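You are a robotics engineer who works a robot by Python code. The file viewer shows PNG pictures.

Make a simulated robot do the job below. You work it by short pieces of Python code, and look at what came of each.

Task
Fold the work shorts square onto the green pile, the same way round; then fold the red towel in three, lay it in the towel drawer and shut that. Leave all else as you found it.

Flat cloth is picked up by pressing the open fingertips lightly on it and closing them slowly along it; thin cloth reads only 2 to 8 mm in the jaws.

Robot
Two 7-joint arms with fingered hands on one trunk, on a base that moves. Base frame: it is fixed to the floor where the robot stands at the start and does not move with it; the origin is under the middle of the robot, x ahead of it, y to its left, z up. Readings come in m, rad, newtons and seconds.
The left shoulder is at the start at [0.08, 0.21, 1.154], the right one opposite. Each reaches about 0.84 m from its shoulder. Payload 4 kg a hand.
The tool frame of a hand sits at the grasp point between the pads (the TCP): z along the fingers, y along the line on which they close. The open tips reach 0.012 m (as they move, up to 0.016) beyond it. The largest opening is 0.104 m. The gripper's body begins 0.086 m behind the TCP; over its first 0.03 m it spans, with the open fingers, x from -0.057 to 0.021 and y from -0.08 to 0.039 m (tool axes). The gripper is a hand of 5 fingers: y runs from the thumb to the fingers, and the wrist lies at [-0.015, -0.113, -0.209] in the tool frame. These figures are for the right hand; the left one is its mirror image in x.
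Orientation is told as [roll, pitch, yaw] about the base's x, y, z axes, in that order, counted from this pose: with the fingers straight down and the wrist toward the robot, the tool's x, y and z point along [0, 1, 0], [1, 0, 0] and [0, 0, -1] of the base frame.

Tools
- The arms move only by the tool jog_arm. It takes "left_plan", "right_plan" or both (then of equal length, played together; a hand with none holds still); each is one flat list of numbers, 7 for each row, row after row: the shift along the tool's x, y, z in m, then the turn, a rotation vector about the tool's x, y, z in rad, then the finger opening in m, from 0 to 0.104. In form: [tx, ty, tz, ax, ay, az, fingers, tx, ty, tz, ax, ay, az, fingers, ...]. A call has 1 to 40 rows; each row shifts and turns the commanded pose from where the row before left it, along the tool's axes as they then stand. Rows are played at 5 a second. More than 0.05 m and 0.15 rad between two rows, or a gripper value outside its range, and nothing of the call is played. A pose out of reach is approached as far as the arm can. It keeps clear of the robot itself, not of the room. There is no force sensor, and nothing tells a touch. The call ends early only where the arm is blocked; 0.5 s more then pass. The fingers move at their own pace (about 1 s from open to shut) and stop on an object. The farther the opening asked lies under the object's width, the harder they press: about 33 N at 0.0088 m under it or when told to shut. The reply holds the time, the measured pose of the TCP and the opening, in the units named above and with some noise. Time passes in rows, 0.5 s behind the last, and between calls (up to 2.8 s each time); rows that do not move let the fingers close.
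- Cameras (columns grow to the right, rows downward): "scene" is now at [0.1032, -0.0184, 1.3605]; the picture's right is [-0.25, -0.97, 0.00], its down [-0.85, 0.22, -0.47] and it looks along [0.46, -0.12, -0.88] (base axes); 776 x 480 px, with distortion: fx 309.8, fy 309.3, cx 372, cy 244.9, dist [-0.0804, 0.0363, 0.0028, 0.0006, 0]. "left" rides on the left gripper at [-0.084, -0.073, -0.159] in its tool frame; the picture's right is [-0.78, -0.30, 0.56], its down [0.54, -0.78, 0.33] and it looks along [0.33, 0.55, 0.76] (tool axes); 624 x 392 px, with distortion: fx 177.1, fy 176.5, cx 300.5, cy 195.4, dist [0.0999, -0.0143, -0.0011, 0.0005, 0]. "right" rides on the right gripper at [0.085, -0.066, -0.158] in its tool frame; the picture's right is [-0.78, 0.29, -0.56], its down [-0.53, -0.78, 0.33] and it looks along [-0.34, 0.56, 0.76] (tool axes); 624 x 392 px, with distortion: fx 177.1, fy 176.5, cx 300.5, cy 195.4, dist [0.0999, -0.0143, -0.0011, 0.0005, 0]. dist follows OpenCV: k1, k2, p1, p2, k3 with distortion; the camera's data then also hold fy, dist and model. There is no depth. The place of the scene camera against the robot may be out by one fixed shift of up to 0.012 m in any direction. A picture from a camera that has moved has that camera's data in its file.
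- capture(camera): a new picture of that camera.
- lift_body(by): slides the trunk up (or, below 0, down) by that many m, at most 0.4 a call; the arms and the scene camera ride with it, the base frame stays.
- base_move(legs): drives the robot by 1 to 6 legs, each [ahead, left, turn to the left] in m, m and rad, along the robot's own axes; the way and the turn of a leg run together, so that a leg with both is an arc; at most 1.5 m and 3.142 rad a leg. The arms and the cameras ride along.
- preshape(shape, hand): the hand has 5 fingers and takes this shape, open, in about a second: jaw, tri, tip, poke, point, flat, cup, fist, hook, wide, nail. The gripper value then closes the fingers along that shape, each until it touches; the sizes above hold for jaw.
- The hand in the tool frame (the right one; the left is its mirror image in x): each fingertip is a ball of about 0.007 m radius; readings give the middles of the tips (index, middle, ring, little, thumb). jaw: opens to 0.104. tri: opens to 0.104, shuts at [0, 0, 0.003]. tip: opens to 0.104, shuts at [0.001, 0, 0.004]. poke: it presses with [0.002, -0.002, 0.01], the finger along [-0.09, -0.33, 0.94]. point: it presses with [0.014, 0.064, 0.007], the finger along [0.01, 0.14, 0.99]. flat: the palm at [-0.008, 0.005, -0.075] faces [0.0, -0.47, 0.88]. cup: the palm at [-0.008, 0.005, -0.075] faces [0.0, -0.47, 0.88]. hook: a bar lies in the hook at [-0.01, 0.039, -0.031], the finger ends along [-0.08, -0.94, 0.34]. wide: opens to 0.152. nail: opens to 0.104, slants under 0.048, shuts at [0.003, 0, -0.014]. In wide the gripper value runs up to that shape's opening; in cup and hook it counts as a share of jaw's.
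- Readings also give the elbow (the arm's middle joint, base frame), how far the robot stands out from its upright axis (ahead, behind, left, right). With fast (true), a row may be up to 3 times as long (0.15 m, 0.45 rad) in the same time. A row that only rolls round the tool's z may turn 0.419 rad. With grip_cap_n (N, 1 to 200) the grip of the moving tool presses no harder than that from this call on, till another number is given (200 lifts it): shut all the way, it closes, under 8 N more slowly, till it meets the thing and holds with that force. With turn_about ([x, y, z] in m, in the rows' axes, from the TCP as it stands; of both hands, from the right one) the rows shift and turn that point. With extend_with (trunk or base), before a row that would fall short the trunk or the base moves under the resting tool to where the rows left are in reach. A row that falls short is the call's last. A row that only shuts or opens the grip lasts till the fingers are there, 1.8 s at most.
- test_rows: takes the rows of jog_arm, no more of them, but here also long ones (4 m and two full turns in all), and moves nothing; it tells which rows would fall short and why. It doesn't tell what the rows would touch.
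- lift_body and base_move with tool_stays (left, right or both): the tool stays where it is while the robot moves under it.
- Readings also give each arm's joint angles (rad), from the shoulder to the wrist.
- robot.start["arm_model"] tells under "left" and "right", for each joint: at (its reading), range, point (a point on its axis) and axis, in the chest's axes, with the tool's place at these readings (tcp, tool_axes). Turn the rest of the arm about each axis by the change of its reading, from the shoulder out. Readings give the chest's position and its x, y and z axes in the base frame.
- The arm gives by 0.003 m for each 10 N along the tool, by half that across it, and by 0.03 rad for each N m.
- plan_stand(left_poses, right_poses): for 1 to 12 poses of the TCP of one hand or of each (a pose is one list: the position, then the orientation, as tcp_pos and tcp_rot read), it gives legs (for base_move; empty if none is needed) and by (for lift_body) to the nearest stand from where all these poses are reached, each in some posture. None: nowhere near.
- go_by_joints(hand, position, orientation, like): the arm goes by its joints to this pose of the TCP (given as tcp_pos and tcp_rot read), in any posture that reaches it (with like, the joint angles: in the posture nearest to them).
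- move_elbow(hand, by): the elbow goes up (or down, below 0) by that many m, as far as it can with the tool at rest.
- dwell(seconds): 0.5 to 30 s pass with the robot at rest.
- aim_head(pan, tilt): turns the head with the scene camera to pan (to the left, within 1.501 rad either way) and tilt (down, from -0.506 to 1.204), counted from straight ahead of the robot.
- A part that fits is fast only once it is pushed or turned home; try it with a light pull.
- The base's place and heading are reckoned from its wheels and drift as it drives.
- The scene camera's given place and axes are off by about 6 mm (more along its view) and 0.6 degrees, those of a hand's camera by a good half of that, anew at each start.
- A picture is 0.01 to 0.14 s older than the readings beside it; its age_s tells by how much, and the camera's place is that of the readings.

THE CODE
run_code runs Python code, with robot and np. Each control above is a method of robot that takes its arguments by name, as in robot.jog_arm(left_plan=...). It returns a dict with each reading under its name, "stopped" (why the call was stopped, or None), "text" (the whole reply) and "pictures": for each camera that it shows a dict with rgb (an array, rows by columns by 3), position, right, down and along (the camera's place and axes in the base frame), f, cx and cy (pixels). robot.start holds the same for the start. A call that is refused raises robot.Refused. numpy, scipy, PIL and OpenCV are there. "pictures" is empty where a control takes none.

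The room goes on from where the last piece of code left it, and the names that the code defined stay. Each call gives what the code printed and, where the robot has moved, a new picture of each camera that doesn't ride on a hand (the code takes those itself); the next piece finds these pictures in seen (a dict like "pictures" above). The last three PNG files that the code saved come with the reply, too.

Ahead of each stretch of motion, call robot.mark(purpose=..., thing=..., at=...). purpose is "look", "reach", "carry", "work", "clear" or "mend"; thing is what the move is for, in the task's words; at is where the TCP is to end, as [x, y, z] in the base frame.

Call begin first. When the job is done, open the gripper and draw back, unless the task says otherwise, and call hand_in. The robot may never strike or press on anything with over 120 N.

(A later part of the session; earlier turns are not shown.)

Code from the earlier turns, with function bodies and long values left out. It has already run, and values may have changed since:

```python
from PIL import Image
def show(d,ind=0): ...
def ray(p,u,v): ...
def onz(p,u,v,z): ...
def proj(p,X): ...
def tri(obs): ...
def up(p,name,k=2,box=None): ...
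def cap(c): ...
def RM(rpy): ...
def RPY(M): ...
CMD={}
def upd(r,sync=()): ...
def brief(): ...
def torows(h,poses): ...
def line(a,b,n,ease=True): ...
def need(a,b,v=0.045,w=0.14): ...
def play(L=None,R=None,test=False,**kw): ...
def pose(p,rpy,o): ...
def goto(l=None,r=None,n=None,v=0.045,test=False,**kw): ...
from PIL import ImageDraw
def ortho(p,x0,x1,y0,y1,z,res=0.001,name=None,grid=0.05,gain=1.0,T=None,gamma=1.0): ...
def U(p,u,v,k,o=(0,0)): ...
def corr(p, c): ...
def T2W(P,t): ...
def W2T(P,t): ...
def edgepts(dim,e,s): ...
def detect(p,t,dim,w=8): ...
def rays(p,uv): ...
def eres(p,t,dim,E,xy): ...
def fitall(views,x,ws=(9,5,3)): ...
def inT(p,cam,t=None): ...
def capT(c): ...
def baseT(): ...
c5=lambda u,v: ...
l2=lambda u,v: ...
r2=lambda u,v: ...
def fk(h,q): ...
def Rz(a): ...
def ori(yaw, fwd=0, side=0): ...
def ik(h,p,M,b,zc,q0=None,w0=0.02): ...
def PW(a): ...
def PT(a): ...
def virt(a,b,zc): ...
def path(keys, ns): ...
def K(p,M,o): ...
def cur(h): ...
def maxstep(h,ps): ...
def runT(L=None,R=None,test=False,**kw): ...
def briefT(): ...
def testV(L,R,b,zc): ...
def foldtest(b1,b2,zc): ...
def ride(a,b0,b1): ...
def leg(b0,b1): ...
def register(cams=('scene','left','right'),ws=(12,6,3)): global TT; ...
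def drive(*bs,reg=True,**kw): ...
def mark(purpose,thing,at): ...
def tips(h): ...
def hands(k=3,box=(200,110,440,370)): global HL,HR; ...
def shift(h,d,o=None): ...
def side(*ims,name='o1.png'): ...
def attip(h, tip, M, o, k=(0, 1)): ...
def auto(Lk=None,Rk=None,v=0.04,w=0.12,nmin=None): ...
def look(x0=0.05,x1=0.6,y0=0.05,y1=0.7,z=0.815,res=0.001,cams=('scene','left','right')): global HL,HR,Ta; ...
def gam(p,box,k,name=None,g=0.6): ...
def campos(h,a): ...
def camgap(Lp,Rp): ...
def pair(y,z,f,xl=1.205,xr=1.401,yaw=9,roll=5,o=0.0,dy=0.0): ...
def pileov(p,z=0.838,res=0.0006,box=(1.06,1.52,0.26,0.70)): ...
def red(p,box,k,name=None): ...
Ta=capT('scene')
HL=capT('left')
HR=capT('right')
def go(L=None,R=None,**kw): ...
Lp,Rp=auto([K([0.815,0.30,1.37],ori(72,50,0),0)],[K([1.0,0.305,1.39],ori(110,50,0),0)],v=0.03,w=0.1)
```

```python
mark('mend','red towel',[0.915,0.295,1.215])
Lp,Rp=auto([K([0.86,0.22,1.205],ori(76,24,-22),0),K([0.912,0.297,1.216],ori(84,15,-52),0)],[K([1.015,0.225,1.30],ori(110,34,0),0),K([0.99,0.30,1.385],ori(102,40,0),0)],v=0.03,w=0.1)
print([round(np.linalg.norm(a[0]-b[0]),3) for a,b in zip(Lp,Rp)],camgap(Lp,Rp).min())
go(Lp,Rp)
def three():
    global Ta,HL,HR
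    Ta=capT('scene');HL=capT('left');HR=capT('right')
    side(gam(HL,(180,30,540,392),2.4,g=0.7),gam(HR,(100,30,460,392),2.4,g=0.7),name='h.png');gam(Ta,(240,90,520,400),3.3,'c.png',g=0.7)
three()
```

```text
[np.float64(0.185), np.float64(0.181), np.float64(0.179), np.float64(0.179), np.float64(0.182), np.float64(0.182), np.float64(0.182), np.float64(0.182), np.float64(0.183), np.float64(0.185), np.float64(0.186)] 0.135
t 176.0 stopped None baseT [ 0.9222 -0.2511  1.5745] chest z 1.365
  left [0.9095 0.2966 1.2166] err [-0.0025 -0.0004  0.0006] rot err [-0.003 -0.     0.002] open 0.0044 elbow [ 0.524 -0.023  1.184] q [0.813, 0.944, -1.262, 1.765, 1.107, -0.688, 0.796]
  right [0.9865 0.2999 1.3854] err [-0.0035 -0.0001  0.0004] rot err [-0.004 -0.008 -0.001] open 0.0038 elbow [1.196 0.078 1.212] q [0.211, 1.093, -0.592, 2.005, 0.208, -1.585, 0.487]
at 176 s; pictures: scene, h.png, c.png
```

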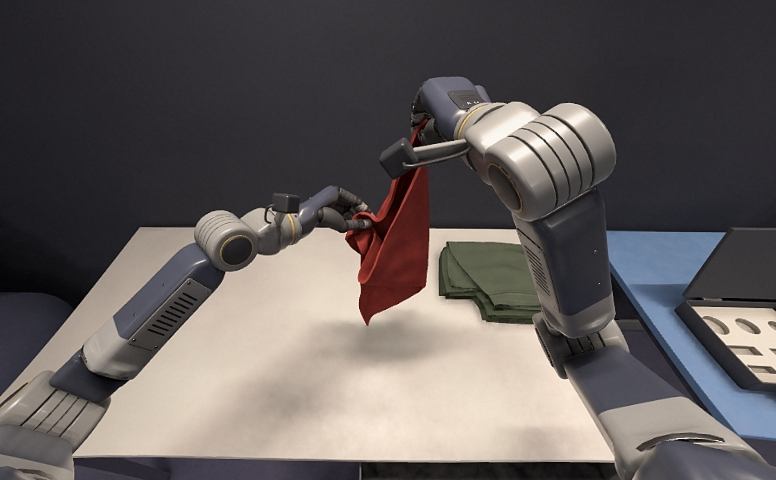

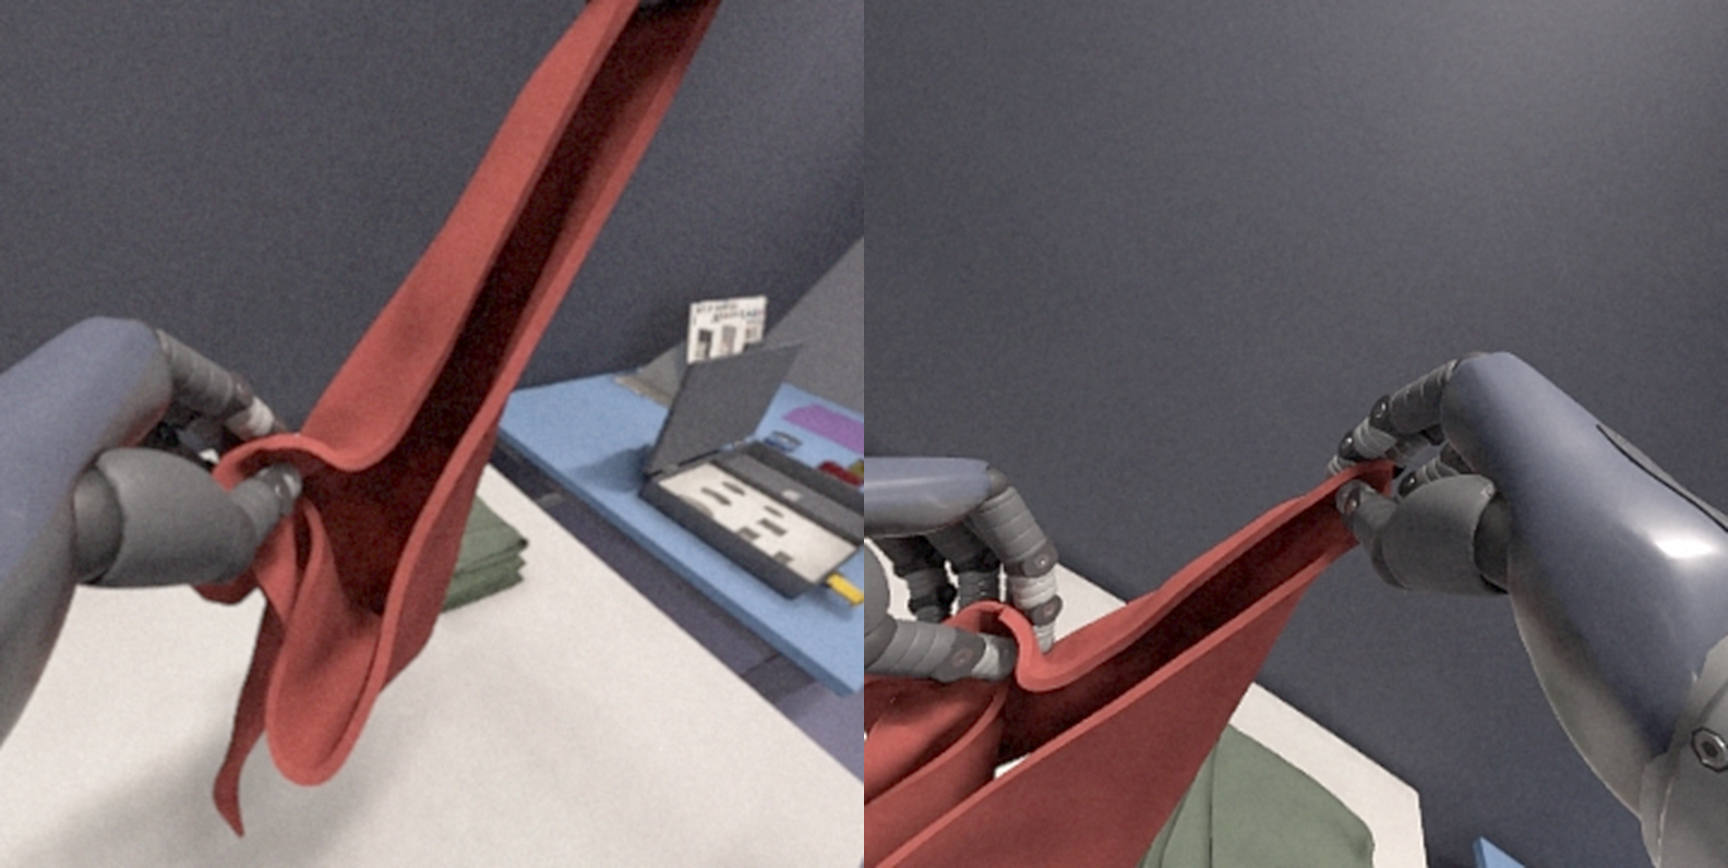

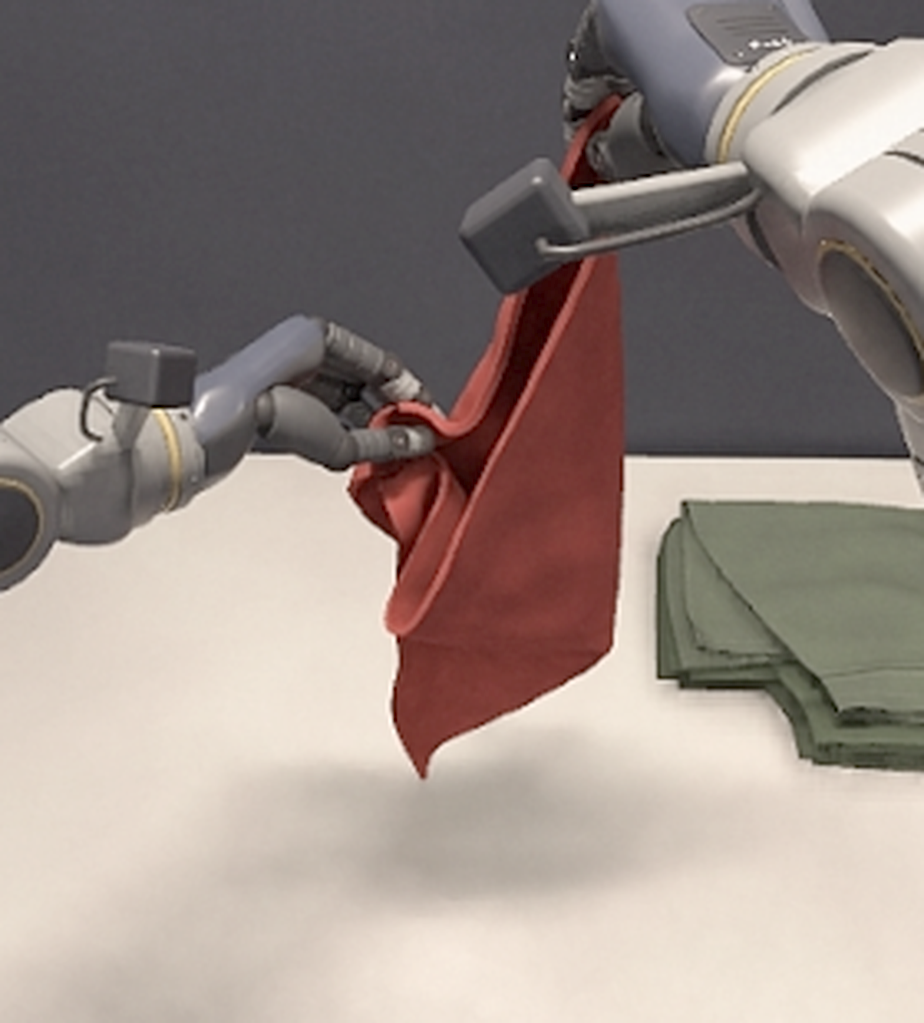

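```python
a=cur('left');b=K(a[0]+[0.012,0,-0.006],a[1],0.05)
go(L=line(a,b,5,False)+[b]*3);three()
```

```text
t 180.6 stopped None baseT [ 0.9222 -0.2511  1.5745] chest z 1.365
  left [0.9204 0.2968 1.2099] err [-0.0036 -0.0002 -0.0001] rot err [-0.004  0.    -0.   ] open 0.0484 elbow [ 0.531 -0.019  1.18 ] q [0.784, 0.925, -1.267, 1.758, 1.056, -0.679, 0.822]
  right [0.9866 0.3001 1.3853] err [-0.0034  0.0001  0.0003] rot err [-0.004 -0.006 -0.001] open 0.0038 elbow [1.196 0.078 1.212] q [0.211, 1.093, -0.592, 2.005, 0.208, -1.585, 0.487]
at 181 s; pictures: scene, h.png, c.png
```

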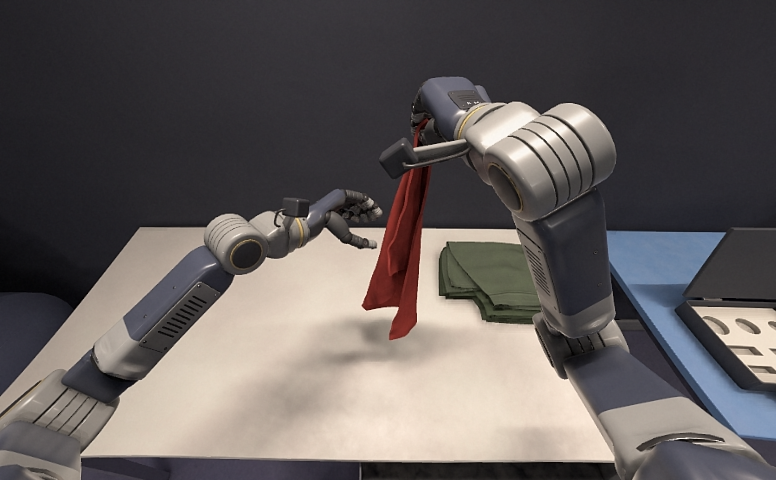

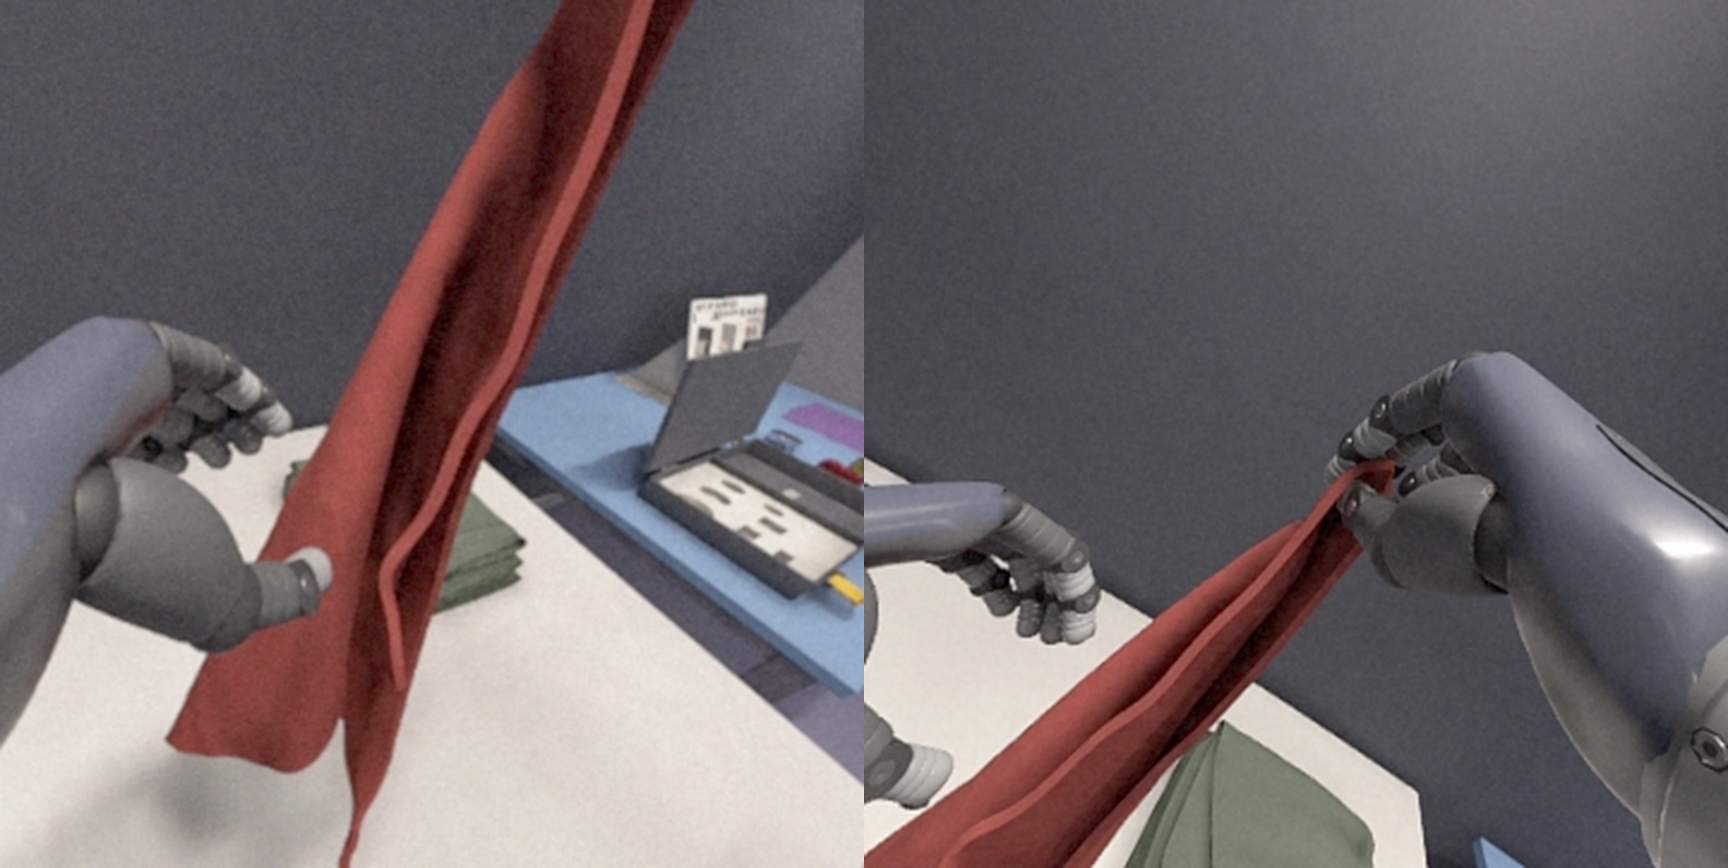

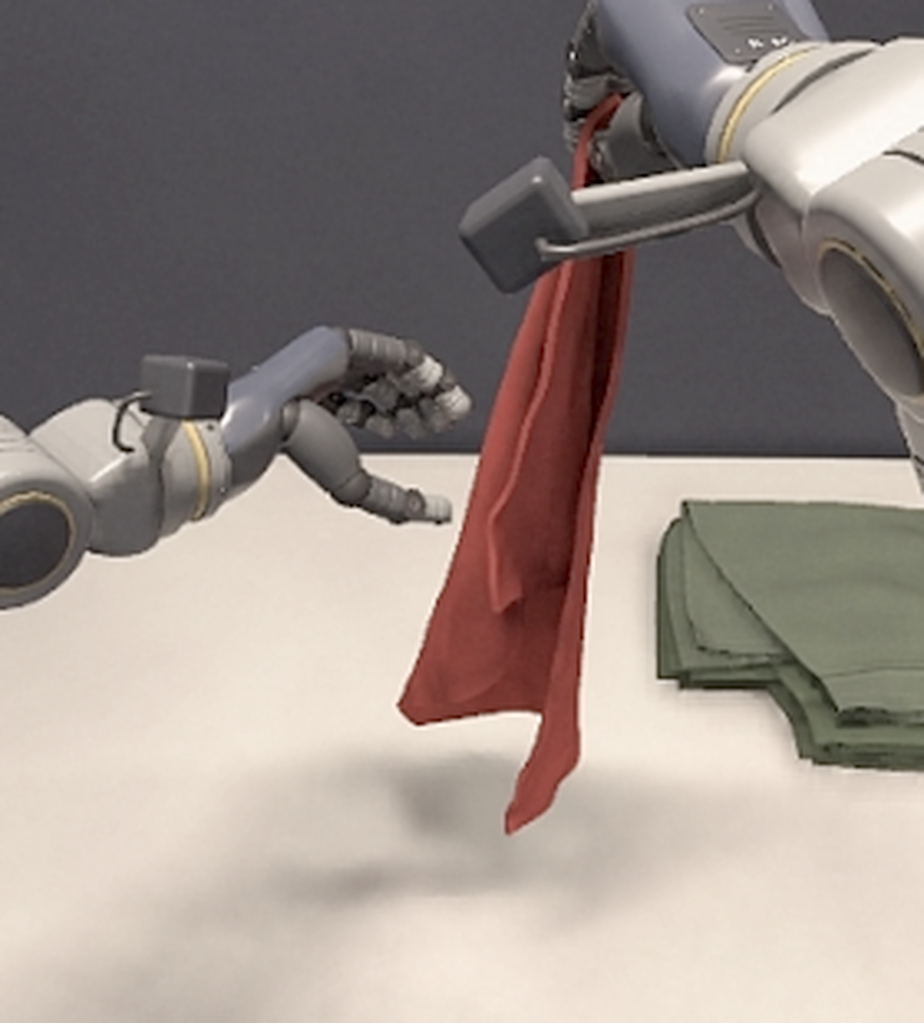

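```python
Ta=capT('scene');HL=capT('left');HR=capT('right')
side(red(HL,(240,150,420,392),4),red(Ta,(345,200,445,345),6.6),name='h.png');red(HR,(40,190,340,392),5,'c.png')
```

```text
at 184 s; pictures: h.png, c.png
```

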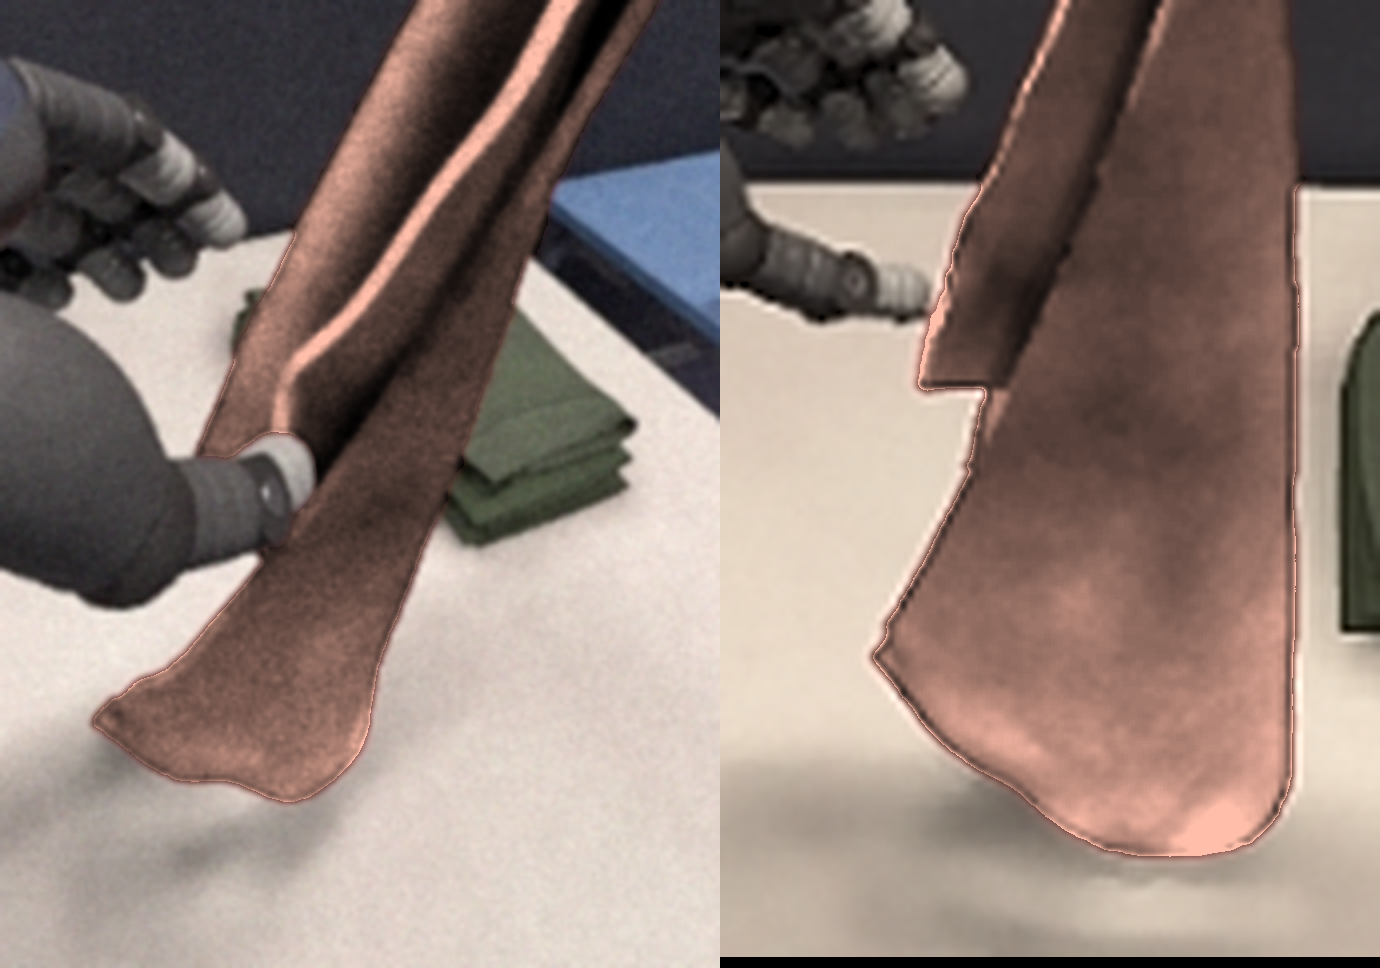

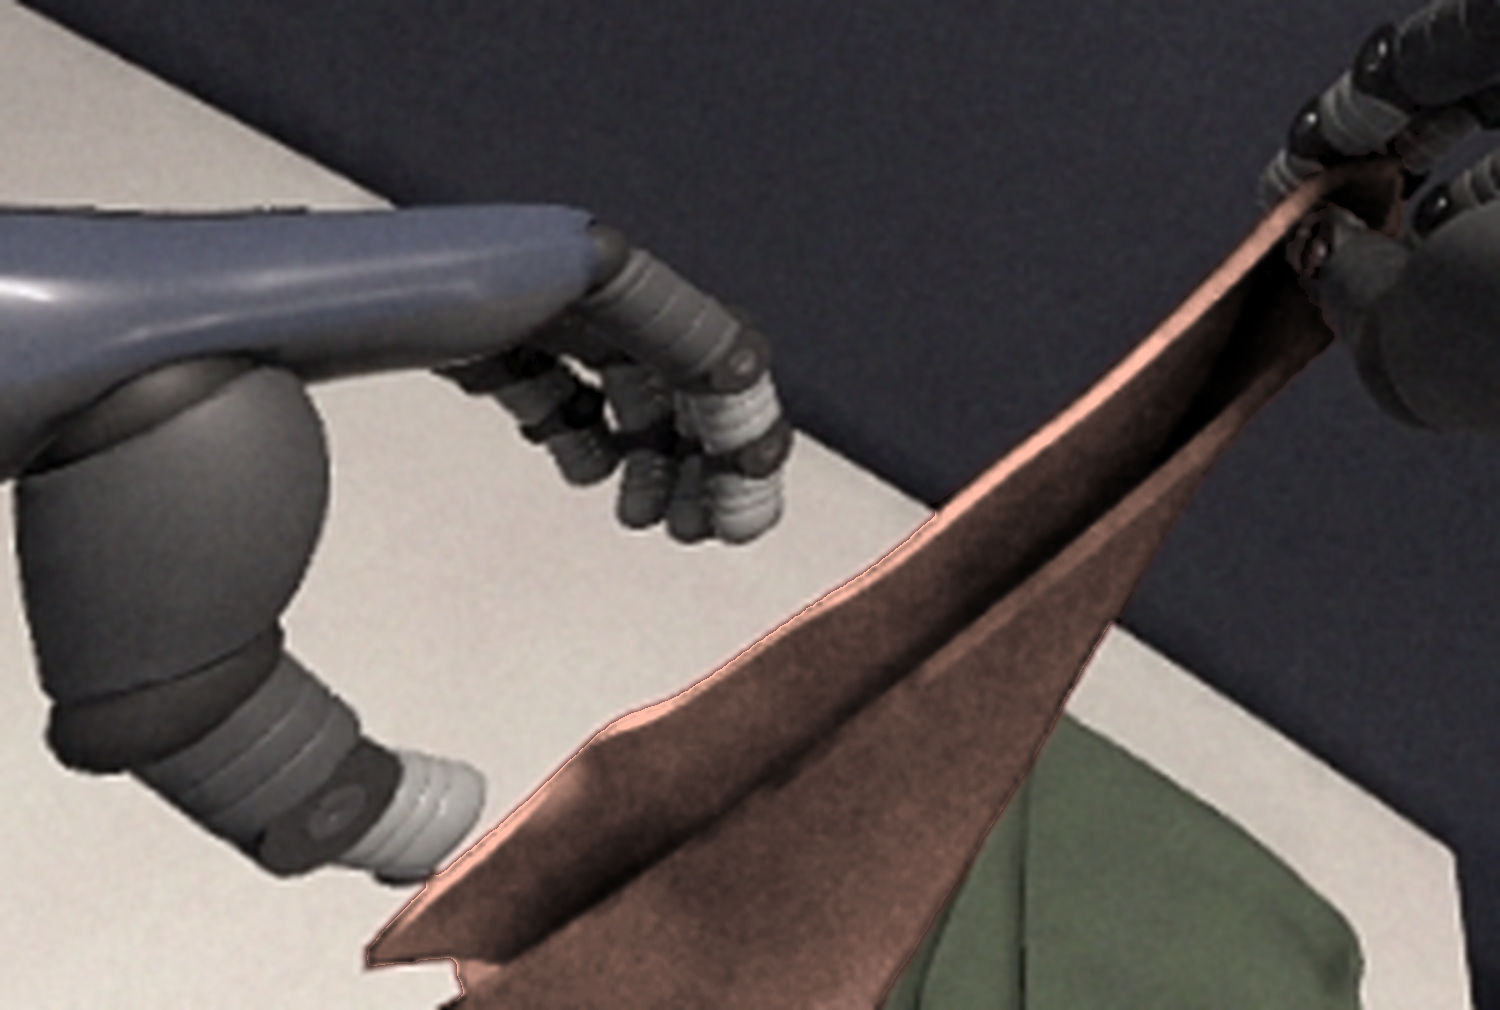

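```python
def mask(p):
    a=p['rgb'].astype(float);return (a[...,0]>1.6*a[...,1])&(a[...,0]>40)
m0=mask(capT('scene'))
for i in range(5):
    upd(robot.dwell(seconds=1.3));m=mask(capT('scene'));d=(m^m0).sum();print(d,m.sum());m0=m
    if d<150:break
Ta=capT('scene');HL=capT('left');HR=capT('right')
side(red(HL,(240,150,420,392),4),red(Ta,(345,200,445,345),6.6),name='h.png');red(HR,(40,190,340,392),5,'c.png')
```

```text
1157 6967
1000 6405
494 6547
73 6586
at 192 s; pictures: scene, h.png, c.png
```

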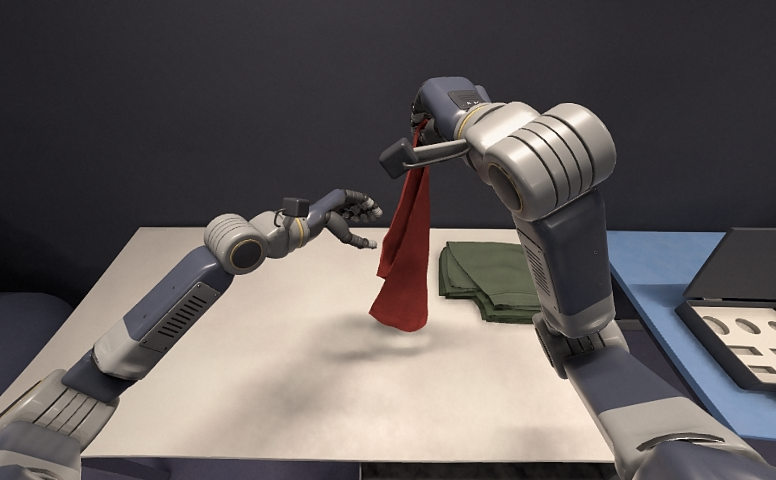

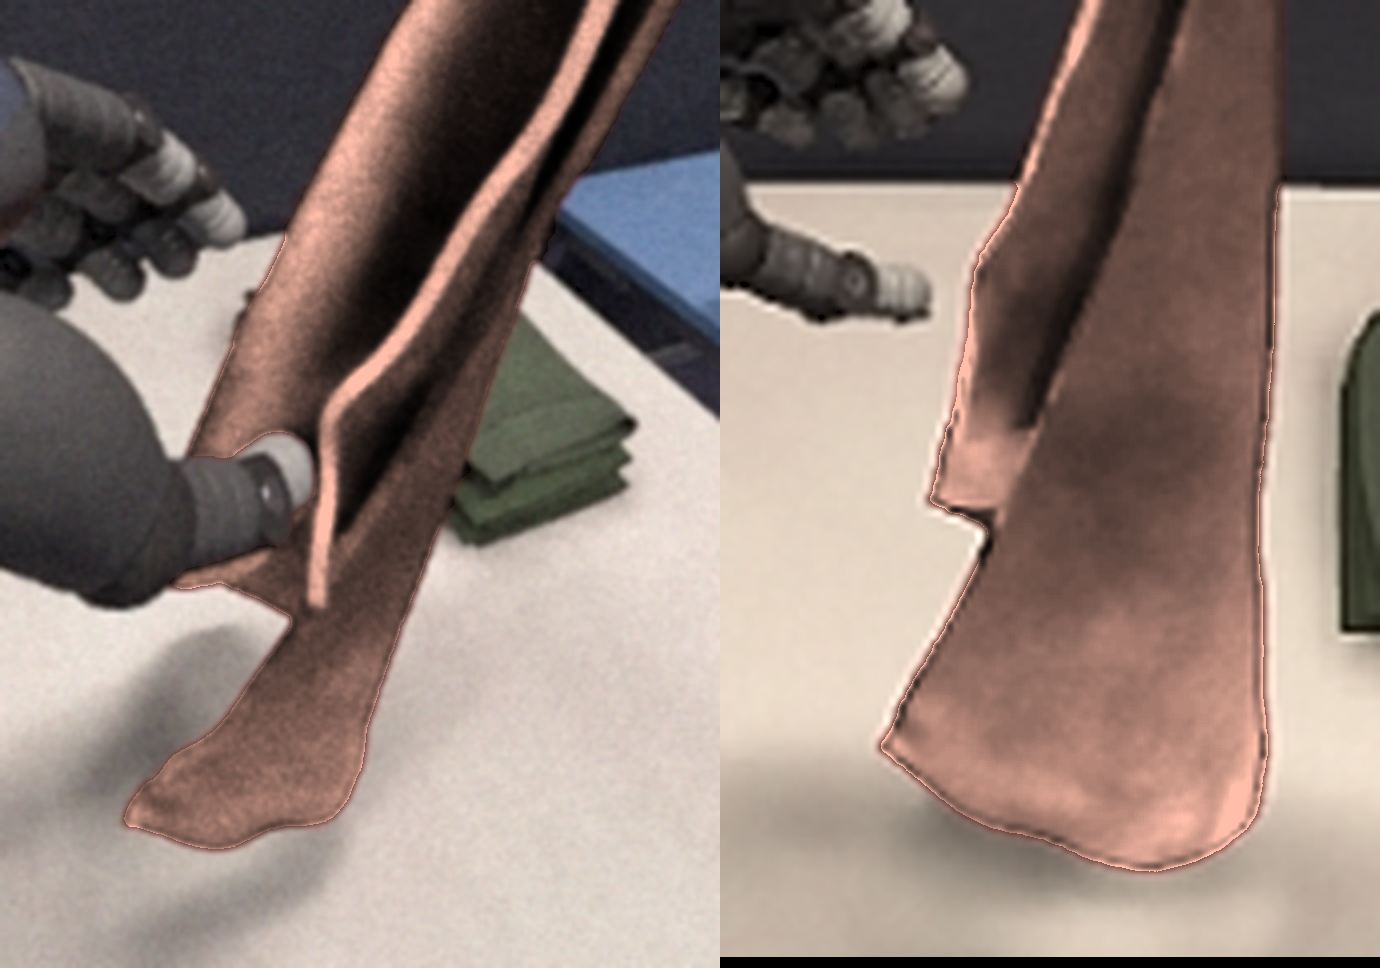

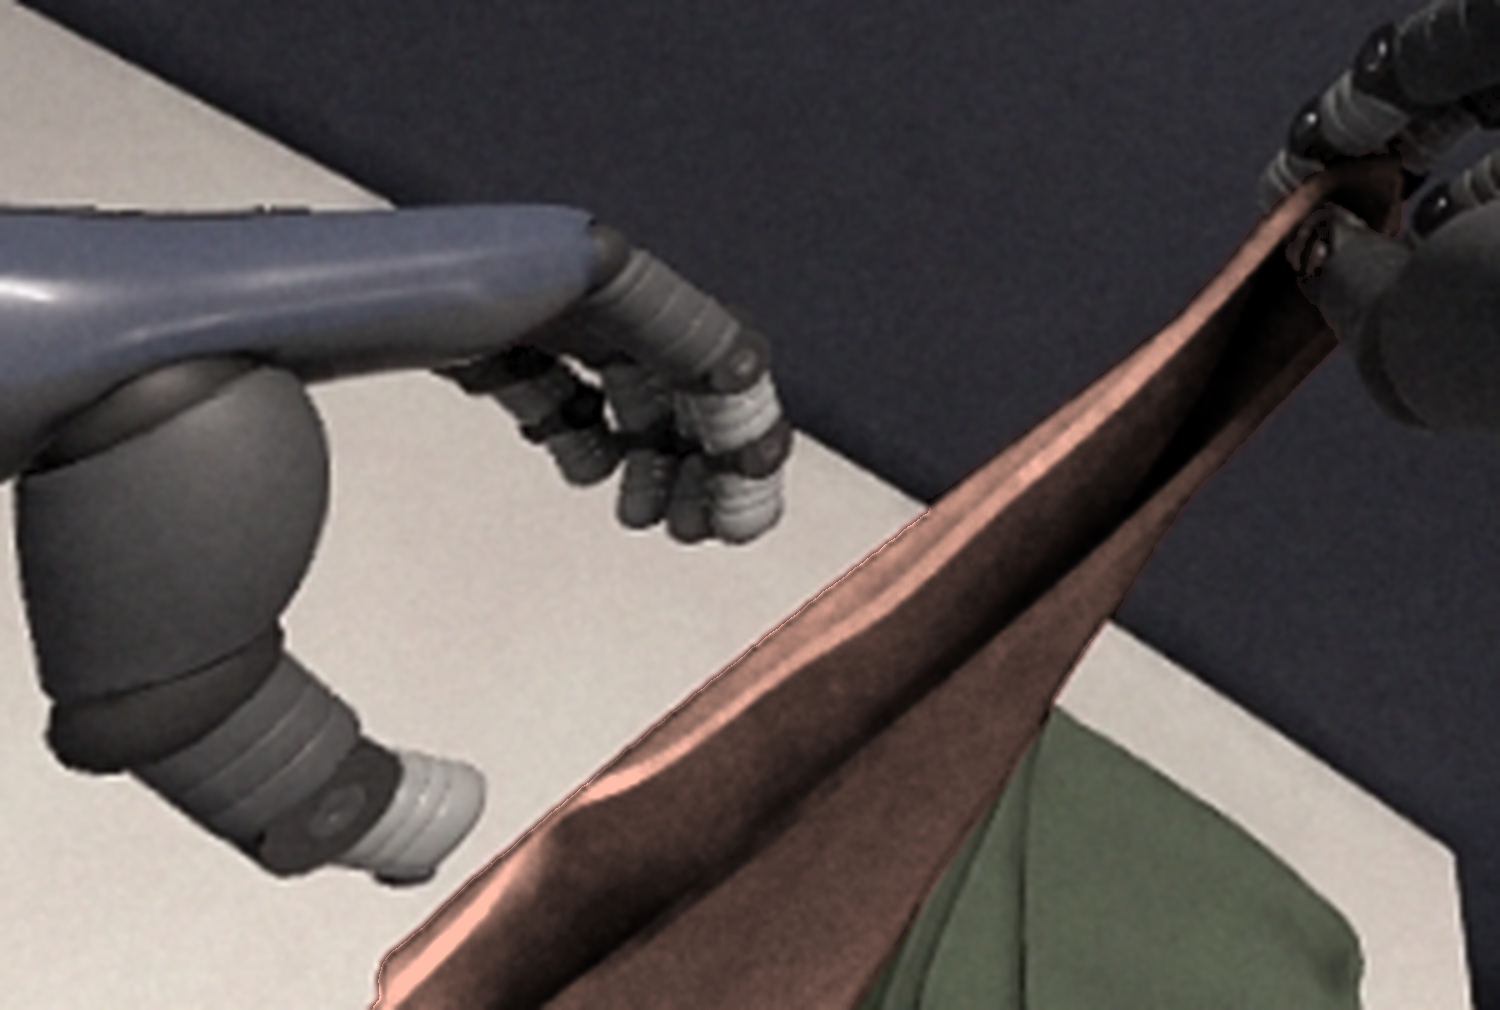

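```python
upd(robot.dwell(seconds=6));m0=mask(capT('scene'))
for i in range(3):
    upd(robot.dwell(seconds=0.5));m=mask(capT('scene'));print((m^m0).sum(),m.sum());m0=m
Ta=capT('scene');HL=capT('left');HR=capT('right')
side(red(HL,(240,150,420,392),4),red(Ta,(345,200,445,345),6.6),name='h.png');red(HR,(40,190,340,392),5,'c.png')
```

```text
303 6611
144 6547
257 6438
at 200 s; pictures: scene, h.png, c.png
```

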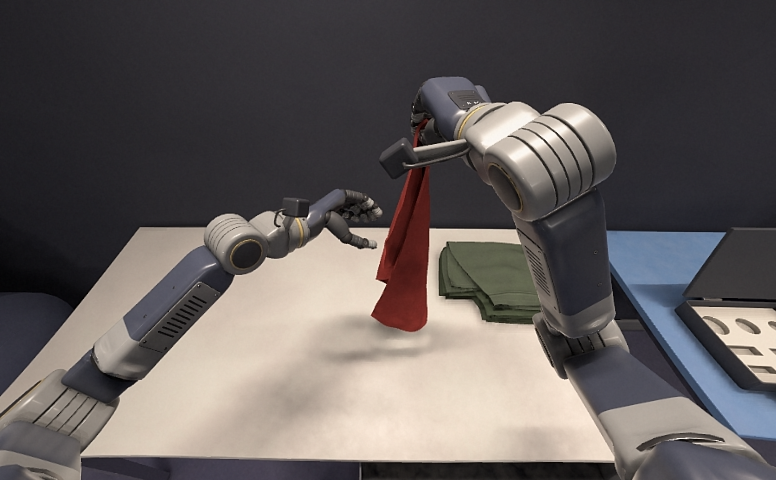

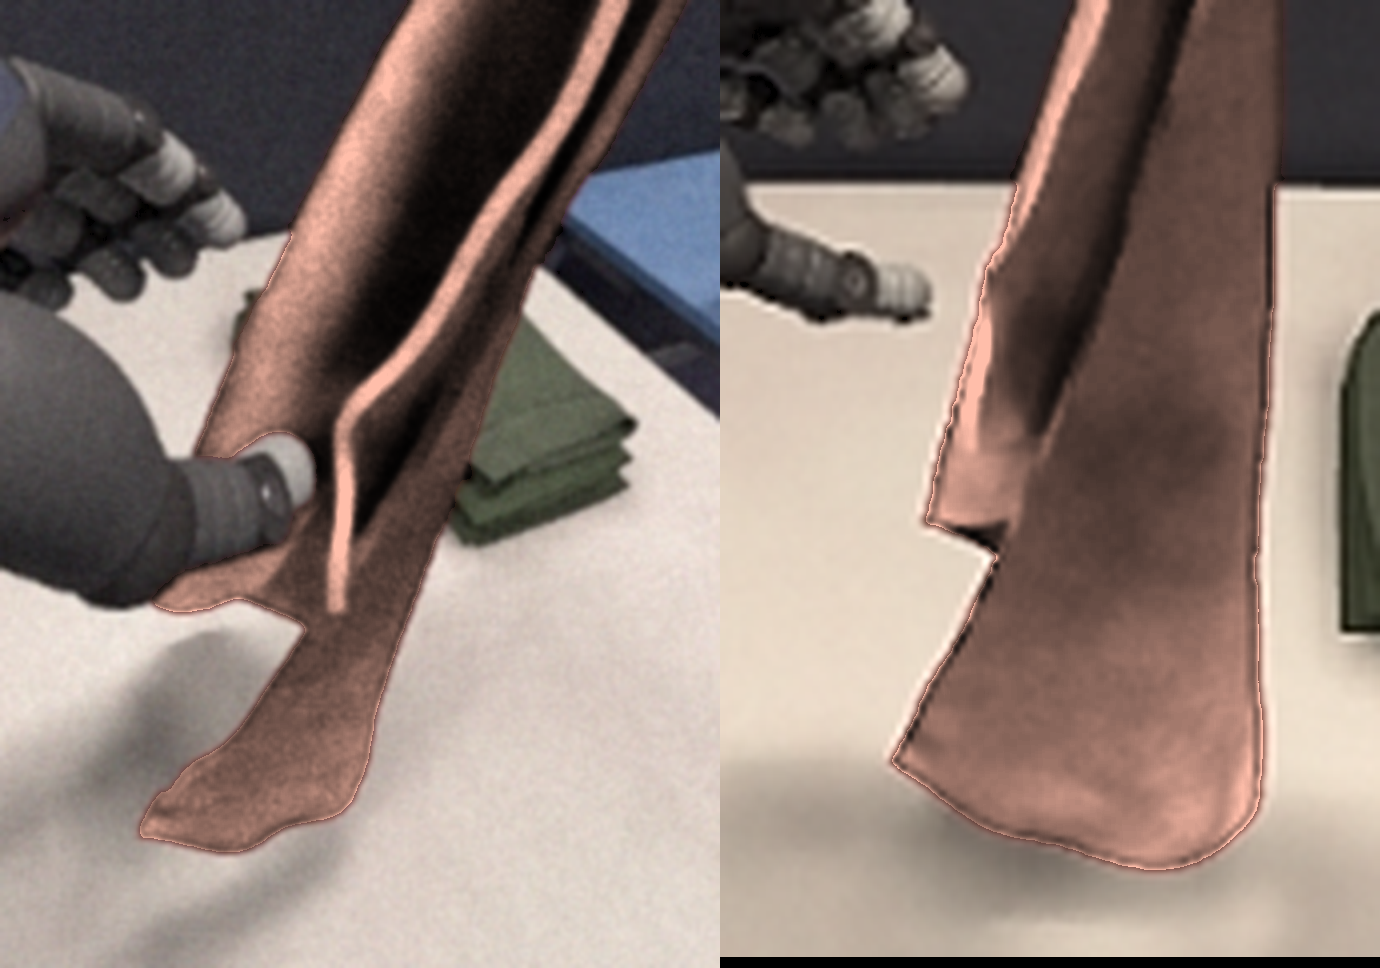

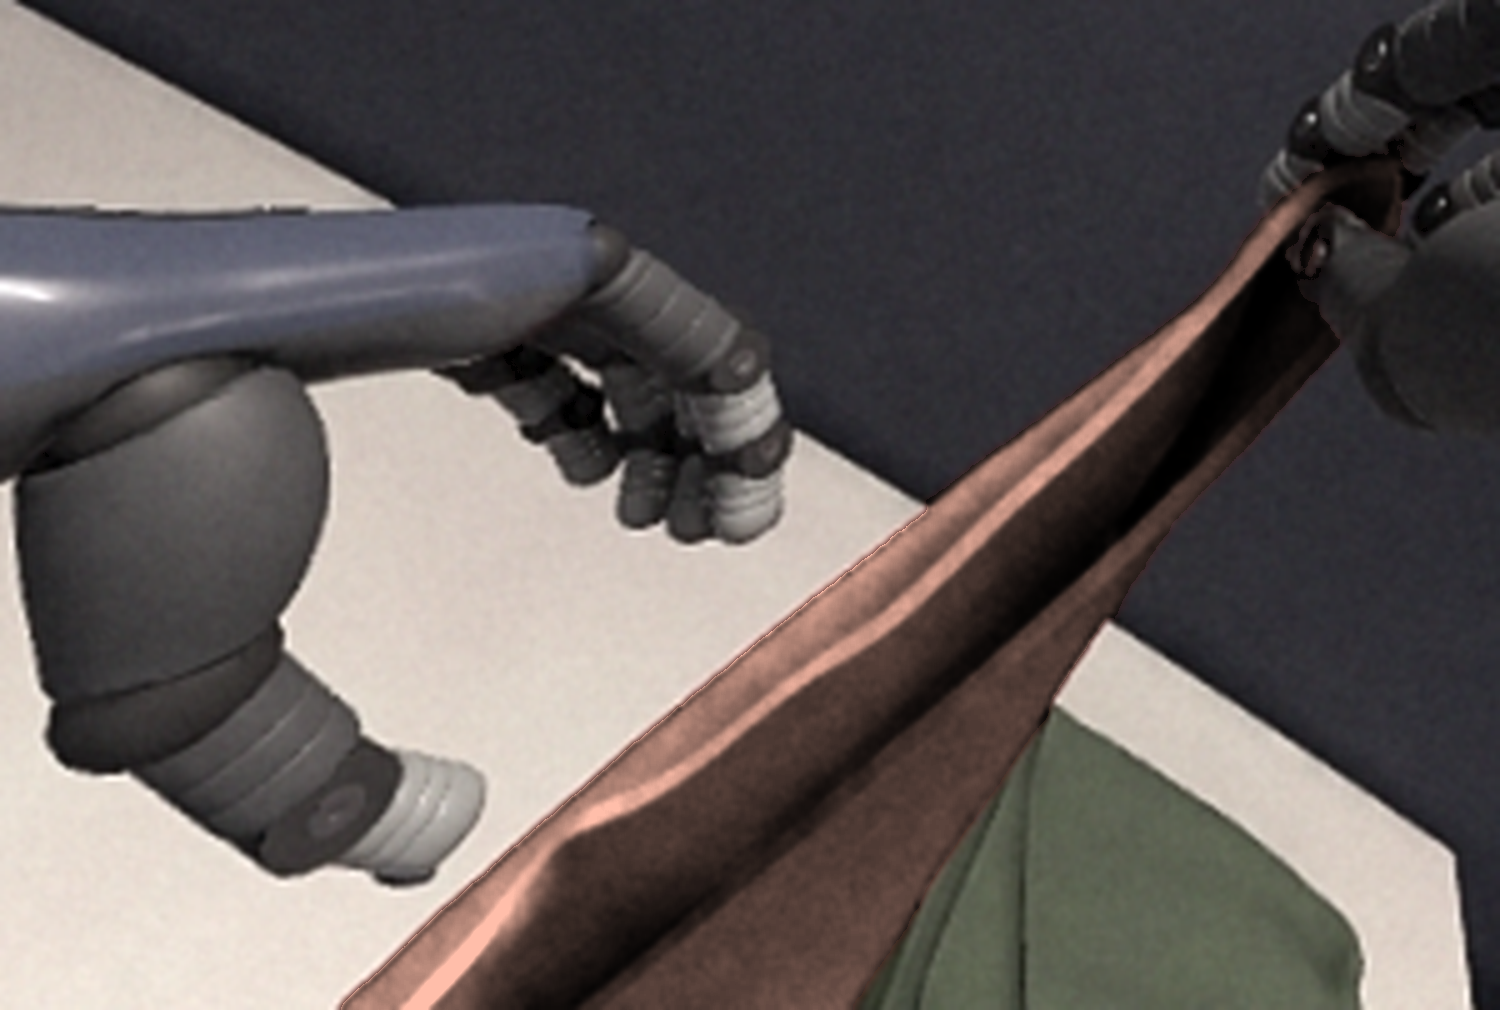

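```python
hl=lambda u,v:U(HL,u,v,4,(240,150));sc=lambda u,v:U(Ta,u-720,v,6.6,(345,200));hr=lambda u,v:U(HR,u,v,5,(40,190))
C2=tri([hl(337,608),sc(930,520)]);print('c2',C2)
print('bend',tri([hl(345,420),sc(995,270),hr(565,835)]))
print('c3',tri([hl(142,830),sc(893,762)]))
print('cams',HL['position'],Ta['position'],HR['position'],'tips',tips('left'))
# sweep planes through the silhouettes: draw candidate points in all views
def draw(pts,name='c.png'):
    ims=[]
    for p,box,k in((HL,(200,120,440,392),3),(Ta,(330,190,450,345),5.3),(HR,(20,170,300,392),2.6)):
        I=red(p,box,k);d=ImageDraw.Draw(I)
        for i,X in enumerate(pts):
            u,v=proj(p,X)[0];u=(u+.5-box[0])*k;v=(v+.5-box[1])*k;d.ellipse([u-4,v-4,u+4,v+4],outline=(0,255,0));d.text((u+6,v-4),str(i),fill=(0,255,255))
        ims.append(I)
    side(*ims,name=name)
o,d=ray(*hl(350,520));print(d)
draw([C2[0]]+[o+d*s for s in (0.22,0.24,0.26,0.28,0.30,0.32)])
```

```text
c2 (array([0.9286, 0.2351, 1.1521]), [0.012245949971703191, 0.012245949971703276])
bend (array([0.9376, 0.2631, 1.2072]), [0.001176312338489684, 0.0008219380661154459, 0.000761122281058023])
c3 (array([0.9121, 0.261 , 0.9675]), [0.0016086665201184961, 0.0016086665201185094])
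cams [0.8442 0.1901 1.3432] [ 0.9132 -0.1204  1.5916] [0.9299 0.1232 1.4643] tips [[0.9304 0.3264 1.2203]
 [0.92   0.331  1.2077]
 [0.9069 0.3353 1.1969]
 [0.8893 0.3403 1.1946]
 [0.9197 0.2649 1.1999]]
[ 0.4803  0.3097 -0.8206]
at 200 s; pictures: none, as the robot has not moved
```

```python
C2=tri([hl(337,608),sc(966,450)]);print('c2',C2,'c4',tri([hl(155,603),sc(930,520)]))
for pr in ((hl(360,535),sc(1040,440)),):print(tri(pr))
o,d=ray(*hl(350,520))
draw([C2[0]]+[o+d*s for s in (0.20,0.22,0.24,0.26,0.28)],'c1.png')
I=Image.fromarray(HR['rgb']).crop((0,230,220,392)).resize((1320,972),Image.LANCZOS);Image.fromarray((255*(np.array(I)/255.)**0.6).astype(np.uint8)).save('c2.png')
```

```text
c2 (array([0.9316, 0.2396, 1.1641]), [0.001785804927577362, 0.0017858049275775534]) c4 (array([0.9228, 0.3009, 1.0529]), [0.0004341258776544049, 0.0004341258776545168])
(array([0.9537, 0.2552, 1.1519]), [0.003029927617271665, 0.0030299276172714904])
at 200 s; pictures: c2.png
```

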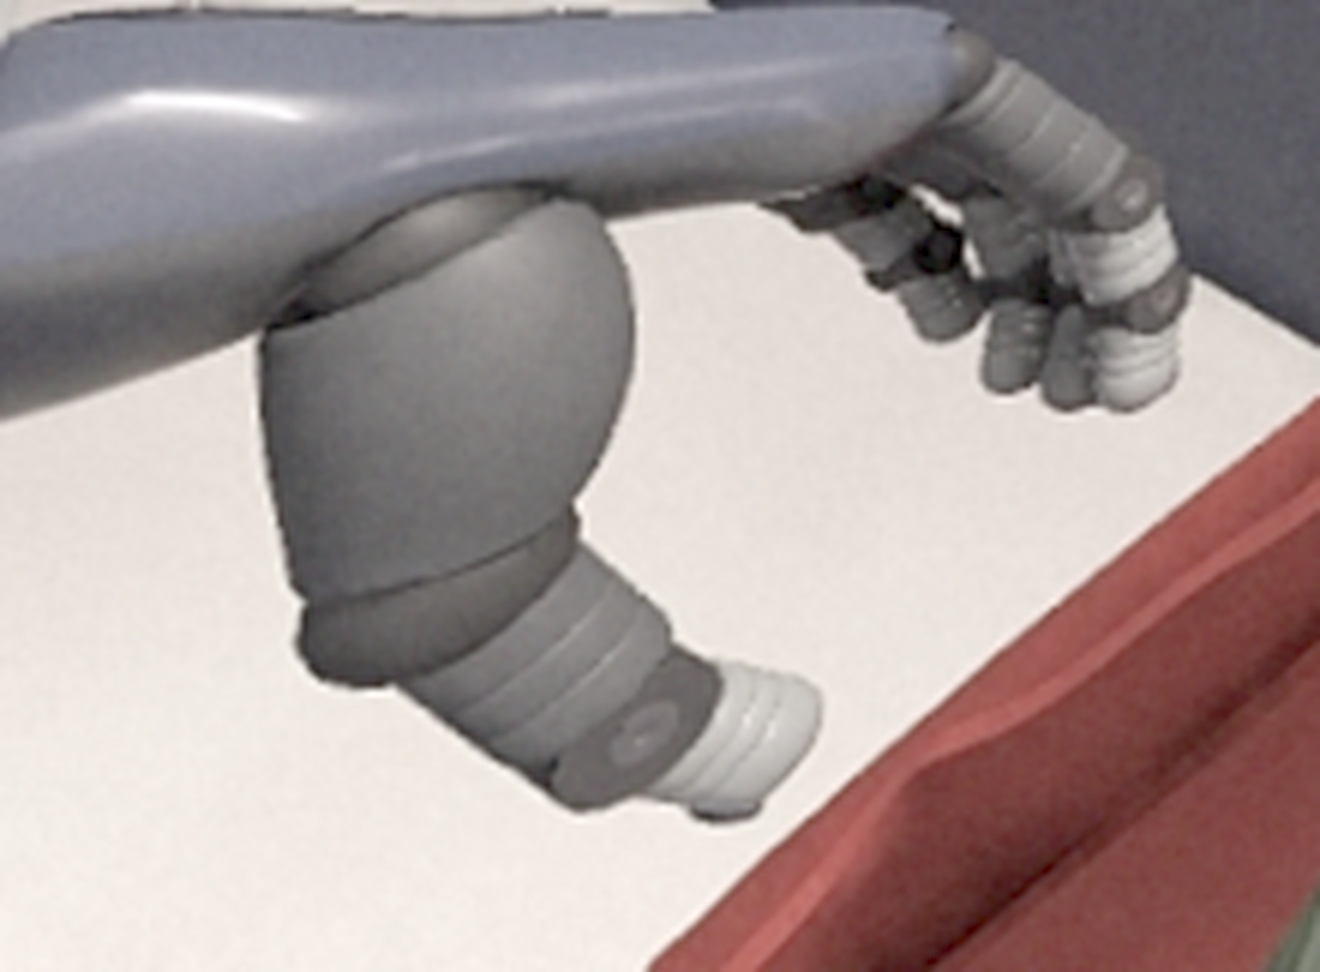

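```python
def curve_match(A,B):
    # A: list of (pic,u,v) on a curve; B: polyline of (pic,u,v) in another picture
    out=[];Bs=[]
    for (p,u0,v0),(_,u1,v1) in zip(B[:-1],B[1:]):
        Bs+=[(p,u0+(u1-u0)*t,v0+(v1-v0)*t) for t in np.linspace(0,1,30)]
    for a in A:
        best=min((tri([a,b]) for b in Bs),key=lambda r:r[1][0]);out.append(np.r_[best[0],best[1][0]])
    return np.array(out)
print('front edge',curve_match([sc(1130,190),sc(1095,310),sc(1060,400),sc(1030,470),sc(997,558)],[hl(590,130),hl(525,260),hl(440,420),hl(372,535),hl(305,628),hl(215,750)]))
print('short edge',curve_match([hl(600,30),hl(520,180),hl(440,310),hl(345,420),hl(346,510),hl(337,608)],[sc(1100,0),sc(1060,110),sc(1025,200),sc(995,270),sc(980,350),sc(966,450)]))
Ta=capT('scene');HL=capT('left');HR=capT('right')
side(red(HL,(280,200,380,330),7),red(Ta,(365,220,420,295),12),name='h.png')
```

```text
front edge [[0.9702 0.2599 1.241  0.0003]
 [0.964  0.2565 1.2002 0.0001]
 [0.9565 0.2541 1.1662 0.0003]
 [0.9497 0.2537 1.1365 0.0001]
 [0.9422 0.2549 1.0933 0.0003]]
short edge [[0.9576 0.2599 1.3038 0.0025]
 [0.9528 0.2591 1.277  0.0002]
 [0.945  0.257  1.2461 0.0001]
 [0.9369 0.2621 1.207  0.0001]
 [0.9335 0.2497 1.1914 0.    ]
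 [0.9308 0.2395 1.1693 0.0002]]
at 200 s; pictures: h.png
```

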